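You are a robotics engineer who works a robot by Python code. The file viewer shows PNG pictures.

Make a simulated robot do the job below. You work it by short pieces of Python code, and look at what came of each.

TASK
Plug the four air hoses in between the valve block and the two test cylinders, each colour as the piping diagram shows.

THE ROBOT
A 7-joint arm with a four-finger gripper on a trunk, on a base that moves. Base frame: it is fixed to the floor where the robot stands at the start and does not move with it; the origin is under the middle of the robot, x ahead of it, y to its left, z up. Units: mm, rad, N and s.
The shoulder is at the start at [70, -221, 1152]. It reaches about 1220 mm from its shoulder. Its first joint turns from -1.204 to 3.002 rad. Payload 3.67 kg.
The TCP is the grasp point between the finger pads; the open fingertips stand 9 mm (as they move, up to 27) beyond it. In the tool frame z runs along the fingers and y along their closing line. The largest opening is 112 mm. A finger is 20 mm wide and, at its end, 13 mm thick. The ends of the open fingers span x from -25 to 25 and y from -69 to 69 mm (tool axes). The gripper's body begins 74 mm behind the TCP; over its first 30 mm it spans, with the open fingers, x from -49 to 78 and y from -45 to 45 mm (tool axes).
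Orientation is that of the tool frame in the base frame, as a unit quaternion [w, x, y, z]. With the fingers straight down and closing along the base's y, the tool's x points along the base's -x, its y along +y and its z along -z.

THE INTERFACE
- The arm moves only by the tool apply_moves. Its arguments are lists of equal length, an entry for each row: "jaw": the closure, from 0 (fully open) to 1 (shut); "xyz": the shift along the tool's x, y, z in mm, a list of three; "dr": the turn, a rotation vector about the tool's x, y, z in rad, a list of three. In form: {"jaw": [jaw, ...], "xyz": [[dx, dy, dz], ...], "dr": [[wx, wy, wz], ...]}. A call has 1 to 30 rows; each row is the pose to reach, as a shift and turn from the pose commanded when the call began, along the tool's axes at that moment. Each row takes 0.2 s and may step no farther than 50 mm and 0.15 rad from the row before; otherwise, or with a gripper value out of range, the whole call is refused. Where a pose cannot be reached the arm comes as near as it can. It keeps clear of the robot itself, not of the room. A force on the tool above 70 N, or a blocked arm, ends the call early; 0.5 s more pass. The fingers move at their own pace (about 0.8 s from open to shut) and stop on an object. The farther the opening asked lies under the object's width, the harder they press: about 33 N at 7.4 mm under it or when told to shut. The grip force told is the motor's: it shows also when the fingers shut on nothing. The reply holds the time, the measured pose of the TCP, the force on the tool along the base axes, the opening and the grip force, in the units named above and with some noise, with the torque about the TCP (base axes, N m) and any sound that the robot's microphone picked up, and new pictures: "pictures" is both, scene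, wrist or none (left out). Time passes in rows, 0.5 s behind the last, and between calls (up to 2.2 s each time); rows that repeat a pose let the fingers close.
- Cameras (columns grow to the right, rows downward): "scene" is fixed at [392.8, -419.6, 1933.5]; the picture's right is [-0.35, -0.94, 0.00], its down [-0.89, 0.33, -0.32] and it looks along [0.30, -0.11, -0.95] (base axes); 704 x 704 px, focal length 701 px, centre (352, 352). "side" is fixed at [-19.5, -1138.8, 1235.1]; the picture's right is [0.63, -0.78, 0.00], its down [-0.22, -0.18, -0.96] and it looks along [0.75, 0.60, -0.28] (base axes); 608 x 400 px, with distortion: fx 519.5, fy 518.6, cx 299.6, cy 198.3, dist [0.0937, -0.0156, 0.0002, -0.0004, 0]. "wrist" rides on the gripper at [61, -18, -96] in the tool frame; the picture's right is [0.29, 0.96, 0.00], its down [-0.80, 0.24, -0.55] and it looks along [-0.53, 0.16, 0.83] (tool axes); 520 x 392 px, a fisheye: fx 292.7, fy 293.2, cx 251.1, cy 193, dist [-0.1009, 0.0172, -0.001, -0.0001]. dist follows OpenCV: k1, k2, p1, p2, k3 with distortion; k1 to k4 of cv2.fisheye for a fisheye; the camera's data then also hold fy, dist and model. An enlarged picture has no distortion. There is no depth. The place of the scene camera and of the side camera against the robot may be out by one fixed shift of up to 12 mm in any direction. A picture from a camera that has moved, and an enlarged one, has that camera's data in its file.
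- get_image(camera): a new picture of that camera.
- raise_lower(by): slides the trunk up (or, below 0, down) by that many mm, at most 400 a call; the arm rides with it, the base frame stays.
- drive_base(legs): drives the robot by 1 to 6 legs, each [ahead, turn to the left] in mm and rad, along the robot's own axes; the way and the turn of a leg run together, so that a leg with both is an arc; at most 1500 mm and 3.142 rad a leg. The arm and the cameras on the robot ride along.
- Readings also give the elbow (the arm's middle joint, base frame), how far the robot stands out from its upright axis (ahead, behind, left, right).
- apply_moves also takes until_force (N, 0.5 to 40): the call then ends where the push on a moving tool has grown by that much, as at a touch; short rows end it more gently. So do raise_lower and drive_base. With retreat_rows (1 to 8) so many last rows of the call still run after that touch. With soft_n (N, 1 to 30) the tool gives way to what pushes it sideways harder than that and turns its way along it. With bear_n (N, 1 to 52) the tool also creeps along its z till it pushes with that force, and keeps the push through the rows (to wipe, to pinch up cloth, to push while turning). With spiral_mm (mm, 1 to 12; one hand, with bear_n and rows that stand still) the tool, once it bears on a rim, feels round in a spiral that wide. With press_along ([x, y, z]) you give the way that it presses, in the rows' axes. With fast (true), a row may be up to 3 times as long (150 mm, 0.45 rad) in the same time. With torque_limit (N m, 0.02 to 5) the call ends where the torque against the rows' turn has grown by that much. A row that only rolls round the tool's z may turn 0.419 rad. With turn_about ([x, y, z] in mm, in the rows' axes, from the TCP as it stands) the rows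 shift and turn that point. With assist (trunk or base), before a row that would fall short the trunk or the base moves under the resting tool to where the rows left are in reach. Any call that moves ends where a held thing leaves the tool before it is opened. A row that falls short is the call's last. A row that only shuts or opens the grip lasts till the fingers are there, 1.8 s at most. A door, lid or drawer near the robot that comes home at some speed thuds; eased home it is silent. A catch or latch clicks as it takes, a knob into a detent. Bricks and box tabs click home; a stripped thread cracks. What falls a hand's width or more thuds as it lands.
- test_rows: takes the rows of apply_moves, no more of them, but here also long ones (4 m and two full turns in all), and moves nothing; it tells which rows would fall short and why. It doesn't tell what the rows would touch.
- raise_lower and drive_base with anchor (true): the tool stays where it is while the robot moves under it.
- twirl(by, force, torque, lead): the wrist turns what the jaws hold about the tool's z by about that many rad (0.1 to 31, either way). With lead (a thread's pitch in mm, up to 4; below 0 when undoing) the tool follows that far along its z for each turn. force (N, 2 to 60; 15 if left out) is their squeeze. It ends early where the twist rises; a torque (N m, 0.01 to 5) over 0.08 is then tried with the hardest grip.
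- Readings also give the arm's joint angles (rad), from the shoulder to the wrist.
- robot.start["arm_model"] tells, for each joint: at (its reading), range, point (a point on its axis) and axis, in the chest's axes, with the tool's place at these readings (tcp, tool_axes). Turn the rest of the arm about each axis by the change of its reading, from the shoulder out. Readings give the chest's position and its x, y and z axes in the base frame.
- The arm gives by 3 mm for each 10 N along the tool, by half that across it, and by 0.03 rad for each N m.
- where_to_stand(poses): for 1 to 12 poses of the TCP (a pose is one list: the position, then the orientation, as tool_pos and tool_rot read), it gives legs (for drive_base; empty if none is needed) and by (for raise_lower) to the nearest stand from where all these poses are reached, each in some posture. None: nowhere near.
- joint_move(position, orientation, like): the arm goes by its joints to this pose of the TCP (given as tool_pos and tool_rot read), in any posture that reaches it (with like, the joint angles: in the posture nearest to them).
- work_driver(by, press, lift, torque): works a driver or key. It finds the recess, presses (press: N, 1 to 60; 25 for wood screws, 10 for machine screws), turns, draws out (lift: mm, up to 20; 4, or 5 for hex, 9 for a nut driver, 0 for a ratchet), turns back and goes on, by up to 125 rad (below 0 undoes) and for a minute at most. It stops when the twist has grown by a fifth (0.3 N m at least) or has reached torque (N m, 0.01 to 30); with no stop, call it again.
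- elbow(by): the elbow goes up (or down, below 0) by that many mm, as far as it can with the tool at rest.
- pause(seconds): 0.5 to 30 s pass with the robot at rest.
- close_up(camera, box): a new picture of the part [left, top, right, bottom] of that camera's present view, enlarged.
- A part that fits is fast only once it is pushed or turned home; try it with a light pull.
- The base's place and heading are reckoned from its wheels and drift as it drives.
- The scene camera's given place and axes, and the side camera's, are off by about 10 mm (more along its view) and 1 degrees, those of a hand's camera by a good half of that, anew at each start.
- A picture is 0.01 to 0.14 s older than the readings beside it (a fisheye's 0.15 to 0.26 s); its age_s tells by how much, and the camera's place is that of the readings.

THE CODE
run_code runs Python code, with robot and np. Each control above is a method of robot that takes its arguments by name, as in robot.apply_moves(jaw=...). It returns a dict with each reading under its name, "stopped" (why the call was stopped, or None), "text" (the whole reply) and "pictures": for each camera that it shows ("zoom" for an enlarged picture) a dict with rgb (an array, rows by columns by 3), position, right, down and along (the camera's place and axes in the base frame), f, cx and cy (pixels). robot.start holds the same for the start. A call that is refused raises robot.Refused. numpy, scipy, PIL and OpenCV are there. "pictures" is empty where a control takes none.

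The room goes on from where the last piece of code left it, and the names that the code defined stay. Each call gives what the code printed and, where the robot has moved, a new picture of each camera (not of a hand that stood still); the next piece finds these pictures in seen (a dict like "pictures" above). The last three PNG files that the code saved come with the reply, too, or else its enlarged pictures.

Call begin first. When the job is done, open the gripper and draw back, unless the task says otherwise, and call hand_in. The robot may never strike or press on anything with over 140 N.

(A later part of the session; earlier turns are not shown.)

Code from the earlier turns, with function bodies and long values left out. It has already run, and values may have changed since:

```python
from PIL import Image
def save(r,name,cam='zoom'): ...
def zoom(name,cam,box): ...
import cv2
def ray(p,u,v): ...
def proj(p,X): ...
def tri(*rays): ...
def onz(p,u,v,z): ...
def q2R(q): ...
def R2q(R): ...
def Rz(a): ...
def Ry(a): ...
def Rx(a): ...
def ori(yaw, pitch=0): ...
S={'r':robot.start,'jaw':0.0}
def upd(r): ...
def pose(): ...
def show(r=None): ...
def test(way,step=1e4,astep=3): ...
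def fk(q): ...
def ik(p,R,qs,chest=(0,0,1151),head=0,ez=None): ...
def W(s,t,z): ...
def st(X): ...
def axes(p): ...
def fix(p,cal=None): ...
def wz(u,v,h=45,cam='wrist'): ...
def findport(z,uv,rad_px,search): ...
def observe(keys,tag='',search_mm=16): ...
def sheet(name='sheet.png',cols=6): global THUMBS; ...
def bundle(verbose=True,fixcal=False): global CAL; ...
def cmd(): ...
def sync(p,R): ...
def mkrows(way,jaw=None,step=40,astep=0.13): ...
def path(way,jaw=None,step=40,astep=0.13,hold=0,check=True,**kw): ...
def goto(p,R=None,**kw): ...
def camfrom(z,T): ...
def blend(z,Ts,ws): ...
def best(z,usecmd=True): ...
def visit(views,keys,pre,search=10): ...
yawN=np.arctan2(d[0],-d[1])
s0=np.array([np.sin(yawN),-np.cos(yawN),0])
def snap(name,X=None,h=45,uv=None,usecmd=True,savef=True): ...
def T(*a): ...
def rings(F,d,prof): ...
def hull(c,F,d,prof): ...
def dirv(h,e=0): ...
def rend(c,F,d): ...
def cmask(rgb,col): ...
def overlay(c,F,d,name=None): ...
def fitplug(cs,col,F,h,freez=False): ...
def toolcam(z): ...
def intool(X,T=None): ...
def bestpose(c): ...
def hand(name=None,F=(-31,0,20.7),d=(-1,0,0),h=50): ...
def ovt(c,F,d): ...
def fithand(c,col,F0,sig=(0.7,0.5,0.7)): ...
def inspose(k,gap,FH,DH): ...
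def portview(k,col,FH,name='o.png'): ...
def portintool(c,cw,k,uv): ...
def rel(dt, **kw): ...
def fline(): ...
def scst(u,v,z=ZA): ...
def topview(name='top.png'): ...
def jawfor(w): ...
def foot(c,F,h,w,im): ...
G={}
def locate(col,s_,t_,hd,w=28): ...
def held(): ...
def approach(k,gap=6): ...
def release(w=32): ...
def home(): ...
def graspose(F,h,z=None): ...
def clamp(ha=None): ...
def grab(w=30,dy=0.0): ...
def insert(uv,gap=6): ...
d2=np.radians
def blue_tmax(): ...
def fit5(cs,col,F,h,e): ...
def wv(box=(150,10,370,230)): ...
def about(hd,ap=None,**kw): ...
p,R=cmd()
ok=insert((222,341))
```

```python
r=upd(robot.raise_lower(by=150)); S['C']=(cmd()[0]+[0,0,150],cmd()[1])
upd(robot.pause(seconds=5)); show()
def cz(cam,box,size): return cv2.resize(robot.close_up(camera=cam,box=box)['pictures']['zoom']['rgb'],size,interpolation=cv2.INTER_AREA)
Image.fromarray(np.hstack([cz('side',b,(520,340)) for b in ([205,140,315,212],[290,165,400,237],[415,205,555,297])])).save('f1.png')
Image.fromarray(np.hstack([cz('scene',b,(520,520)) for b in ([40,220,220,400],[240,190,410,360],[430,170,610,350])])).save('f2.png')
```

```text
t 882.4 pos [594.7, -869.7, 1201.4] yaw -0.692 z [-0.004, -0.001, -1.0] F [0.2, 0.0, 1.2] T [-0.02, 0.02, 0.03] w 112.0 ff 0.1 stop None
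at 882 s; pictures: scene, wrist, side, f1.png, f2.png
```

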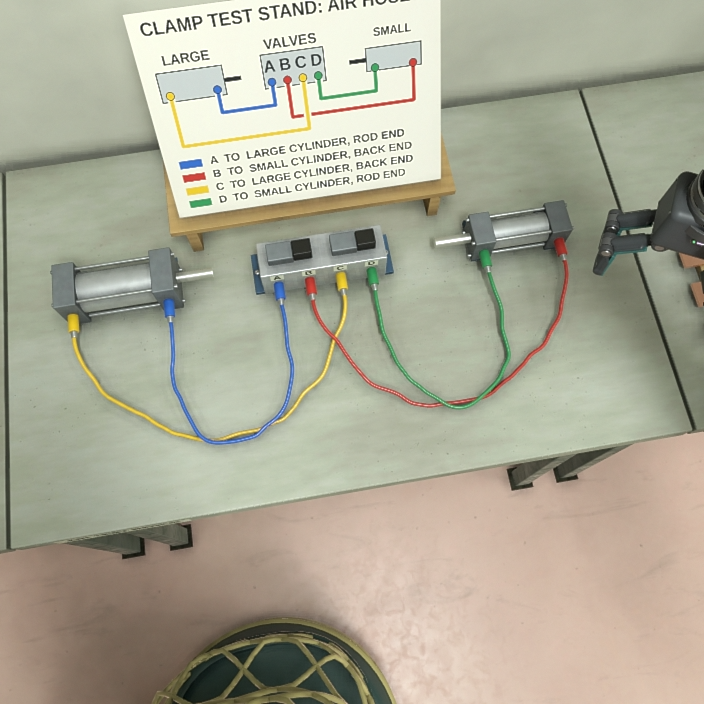

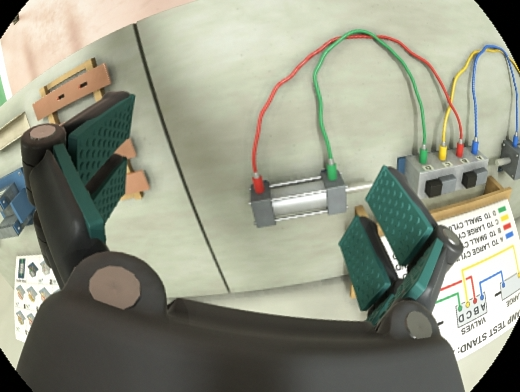

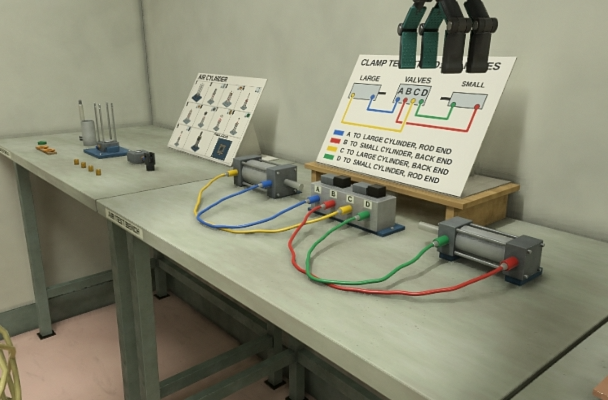

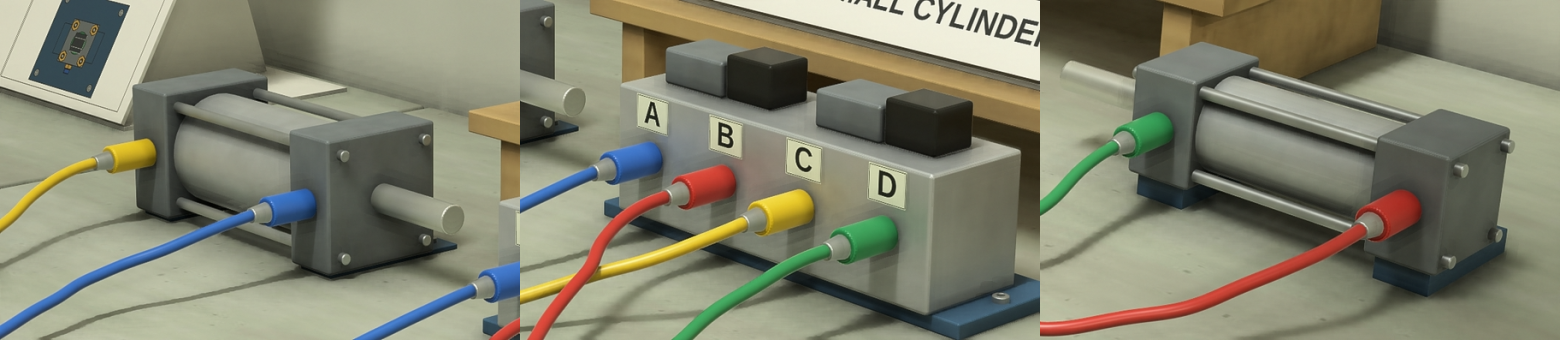

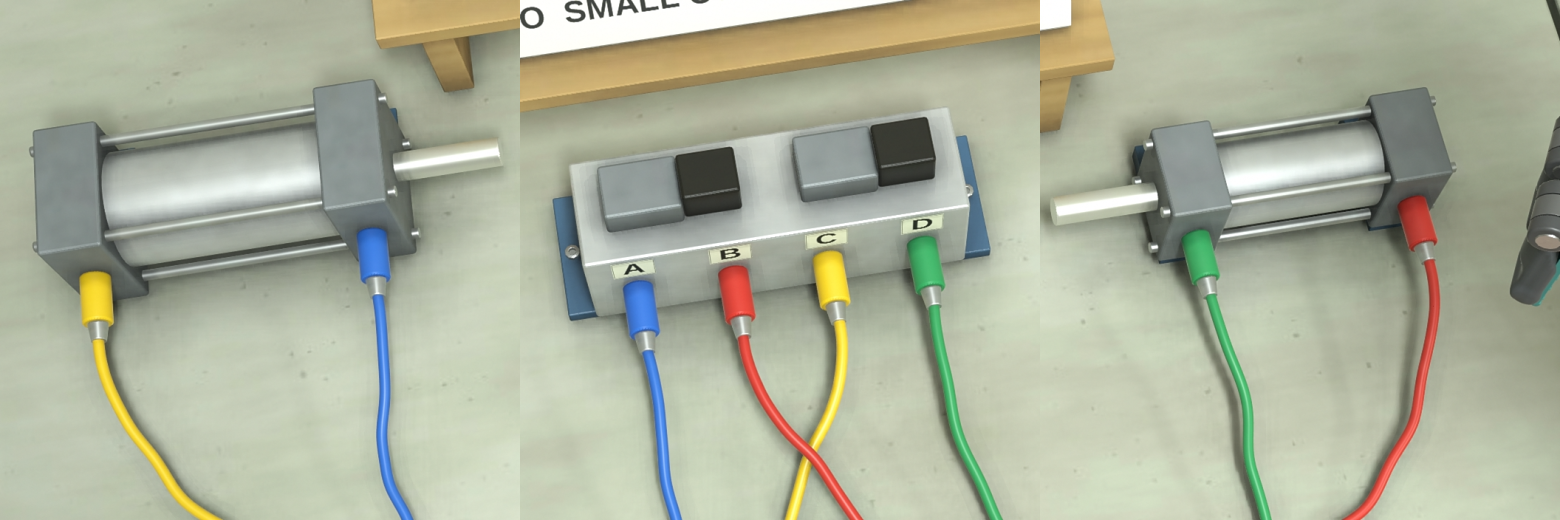

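Request:
hand_in()

```text
Handed in.
```

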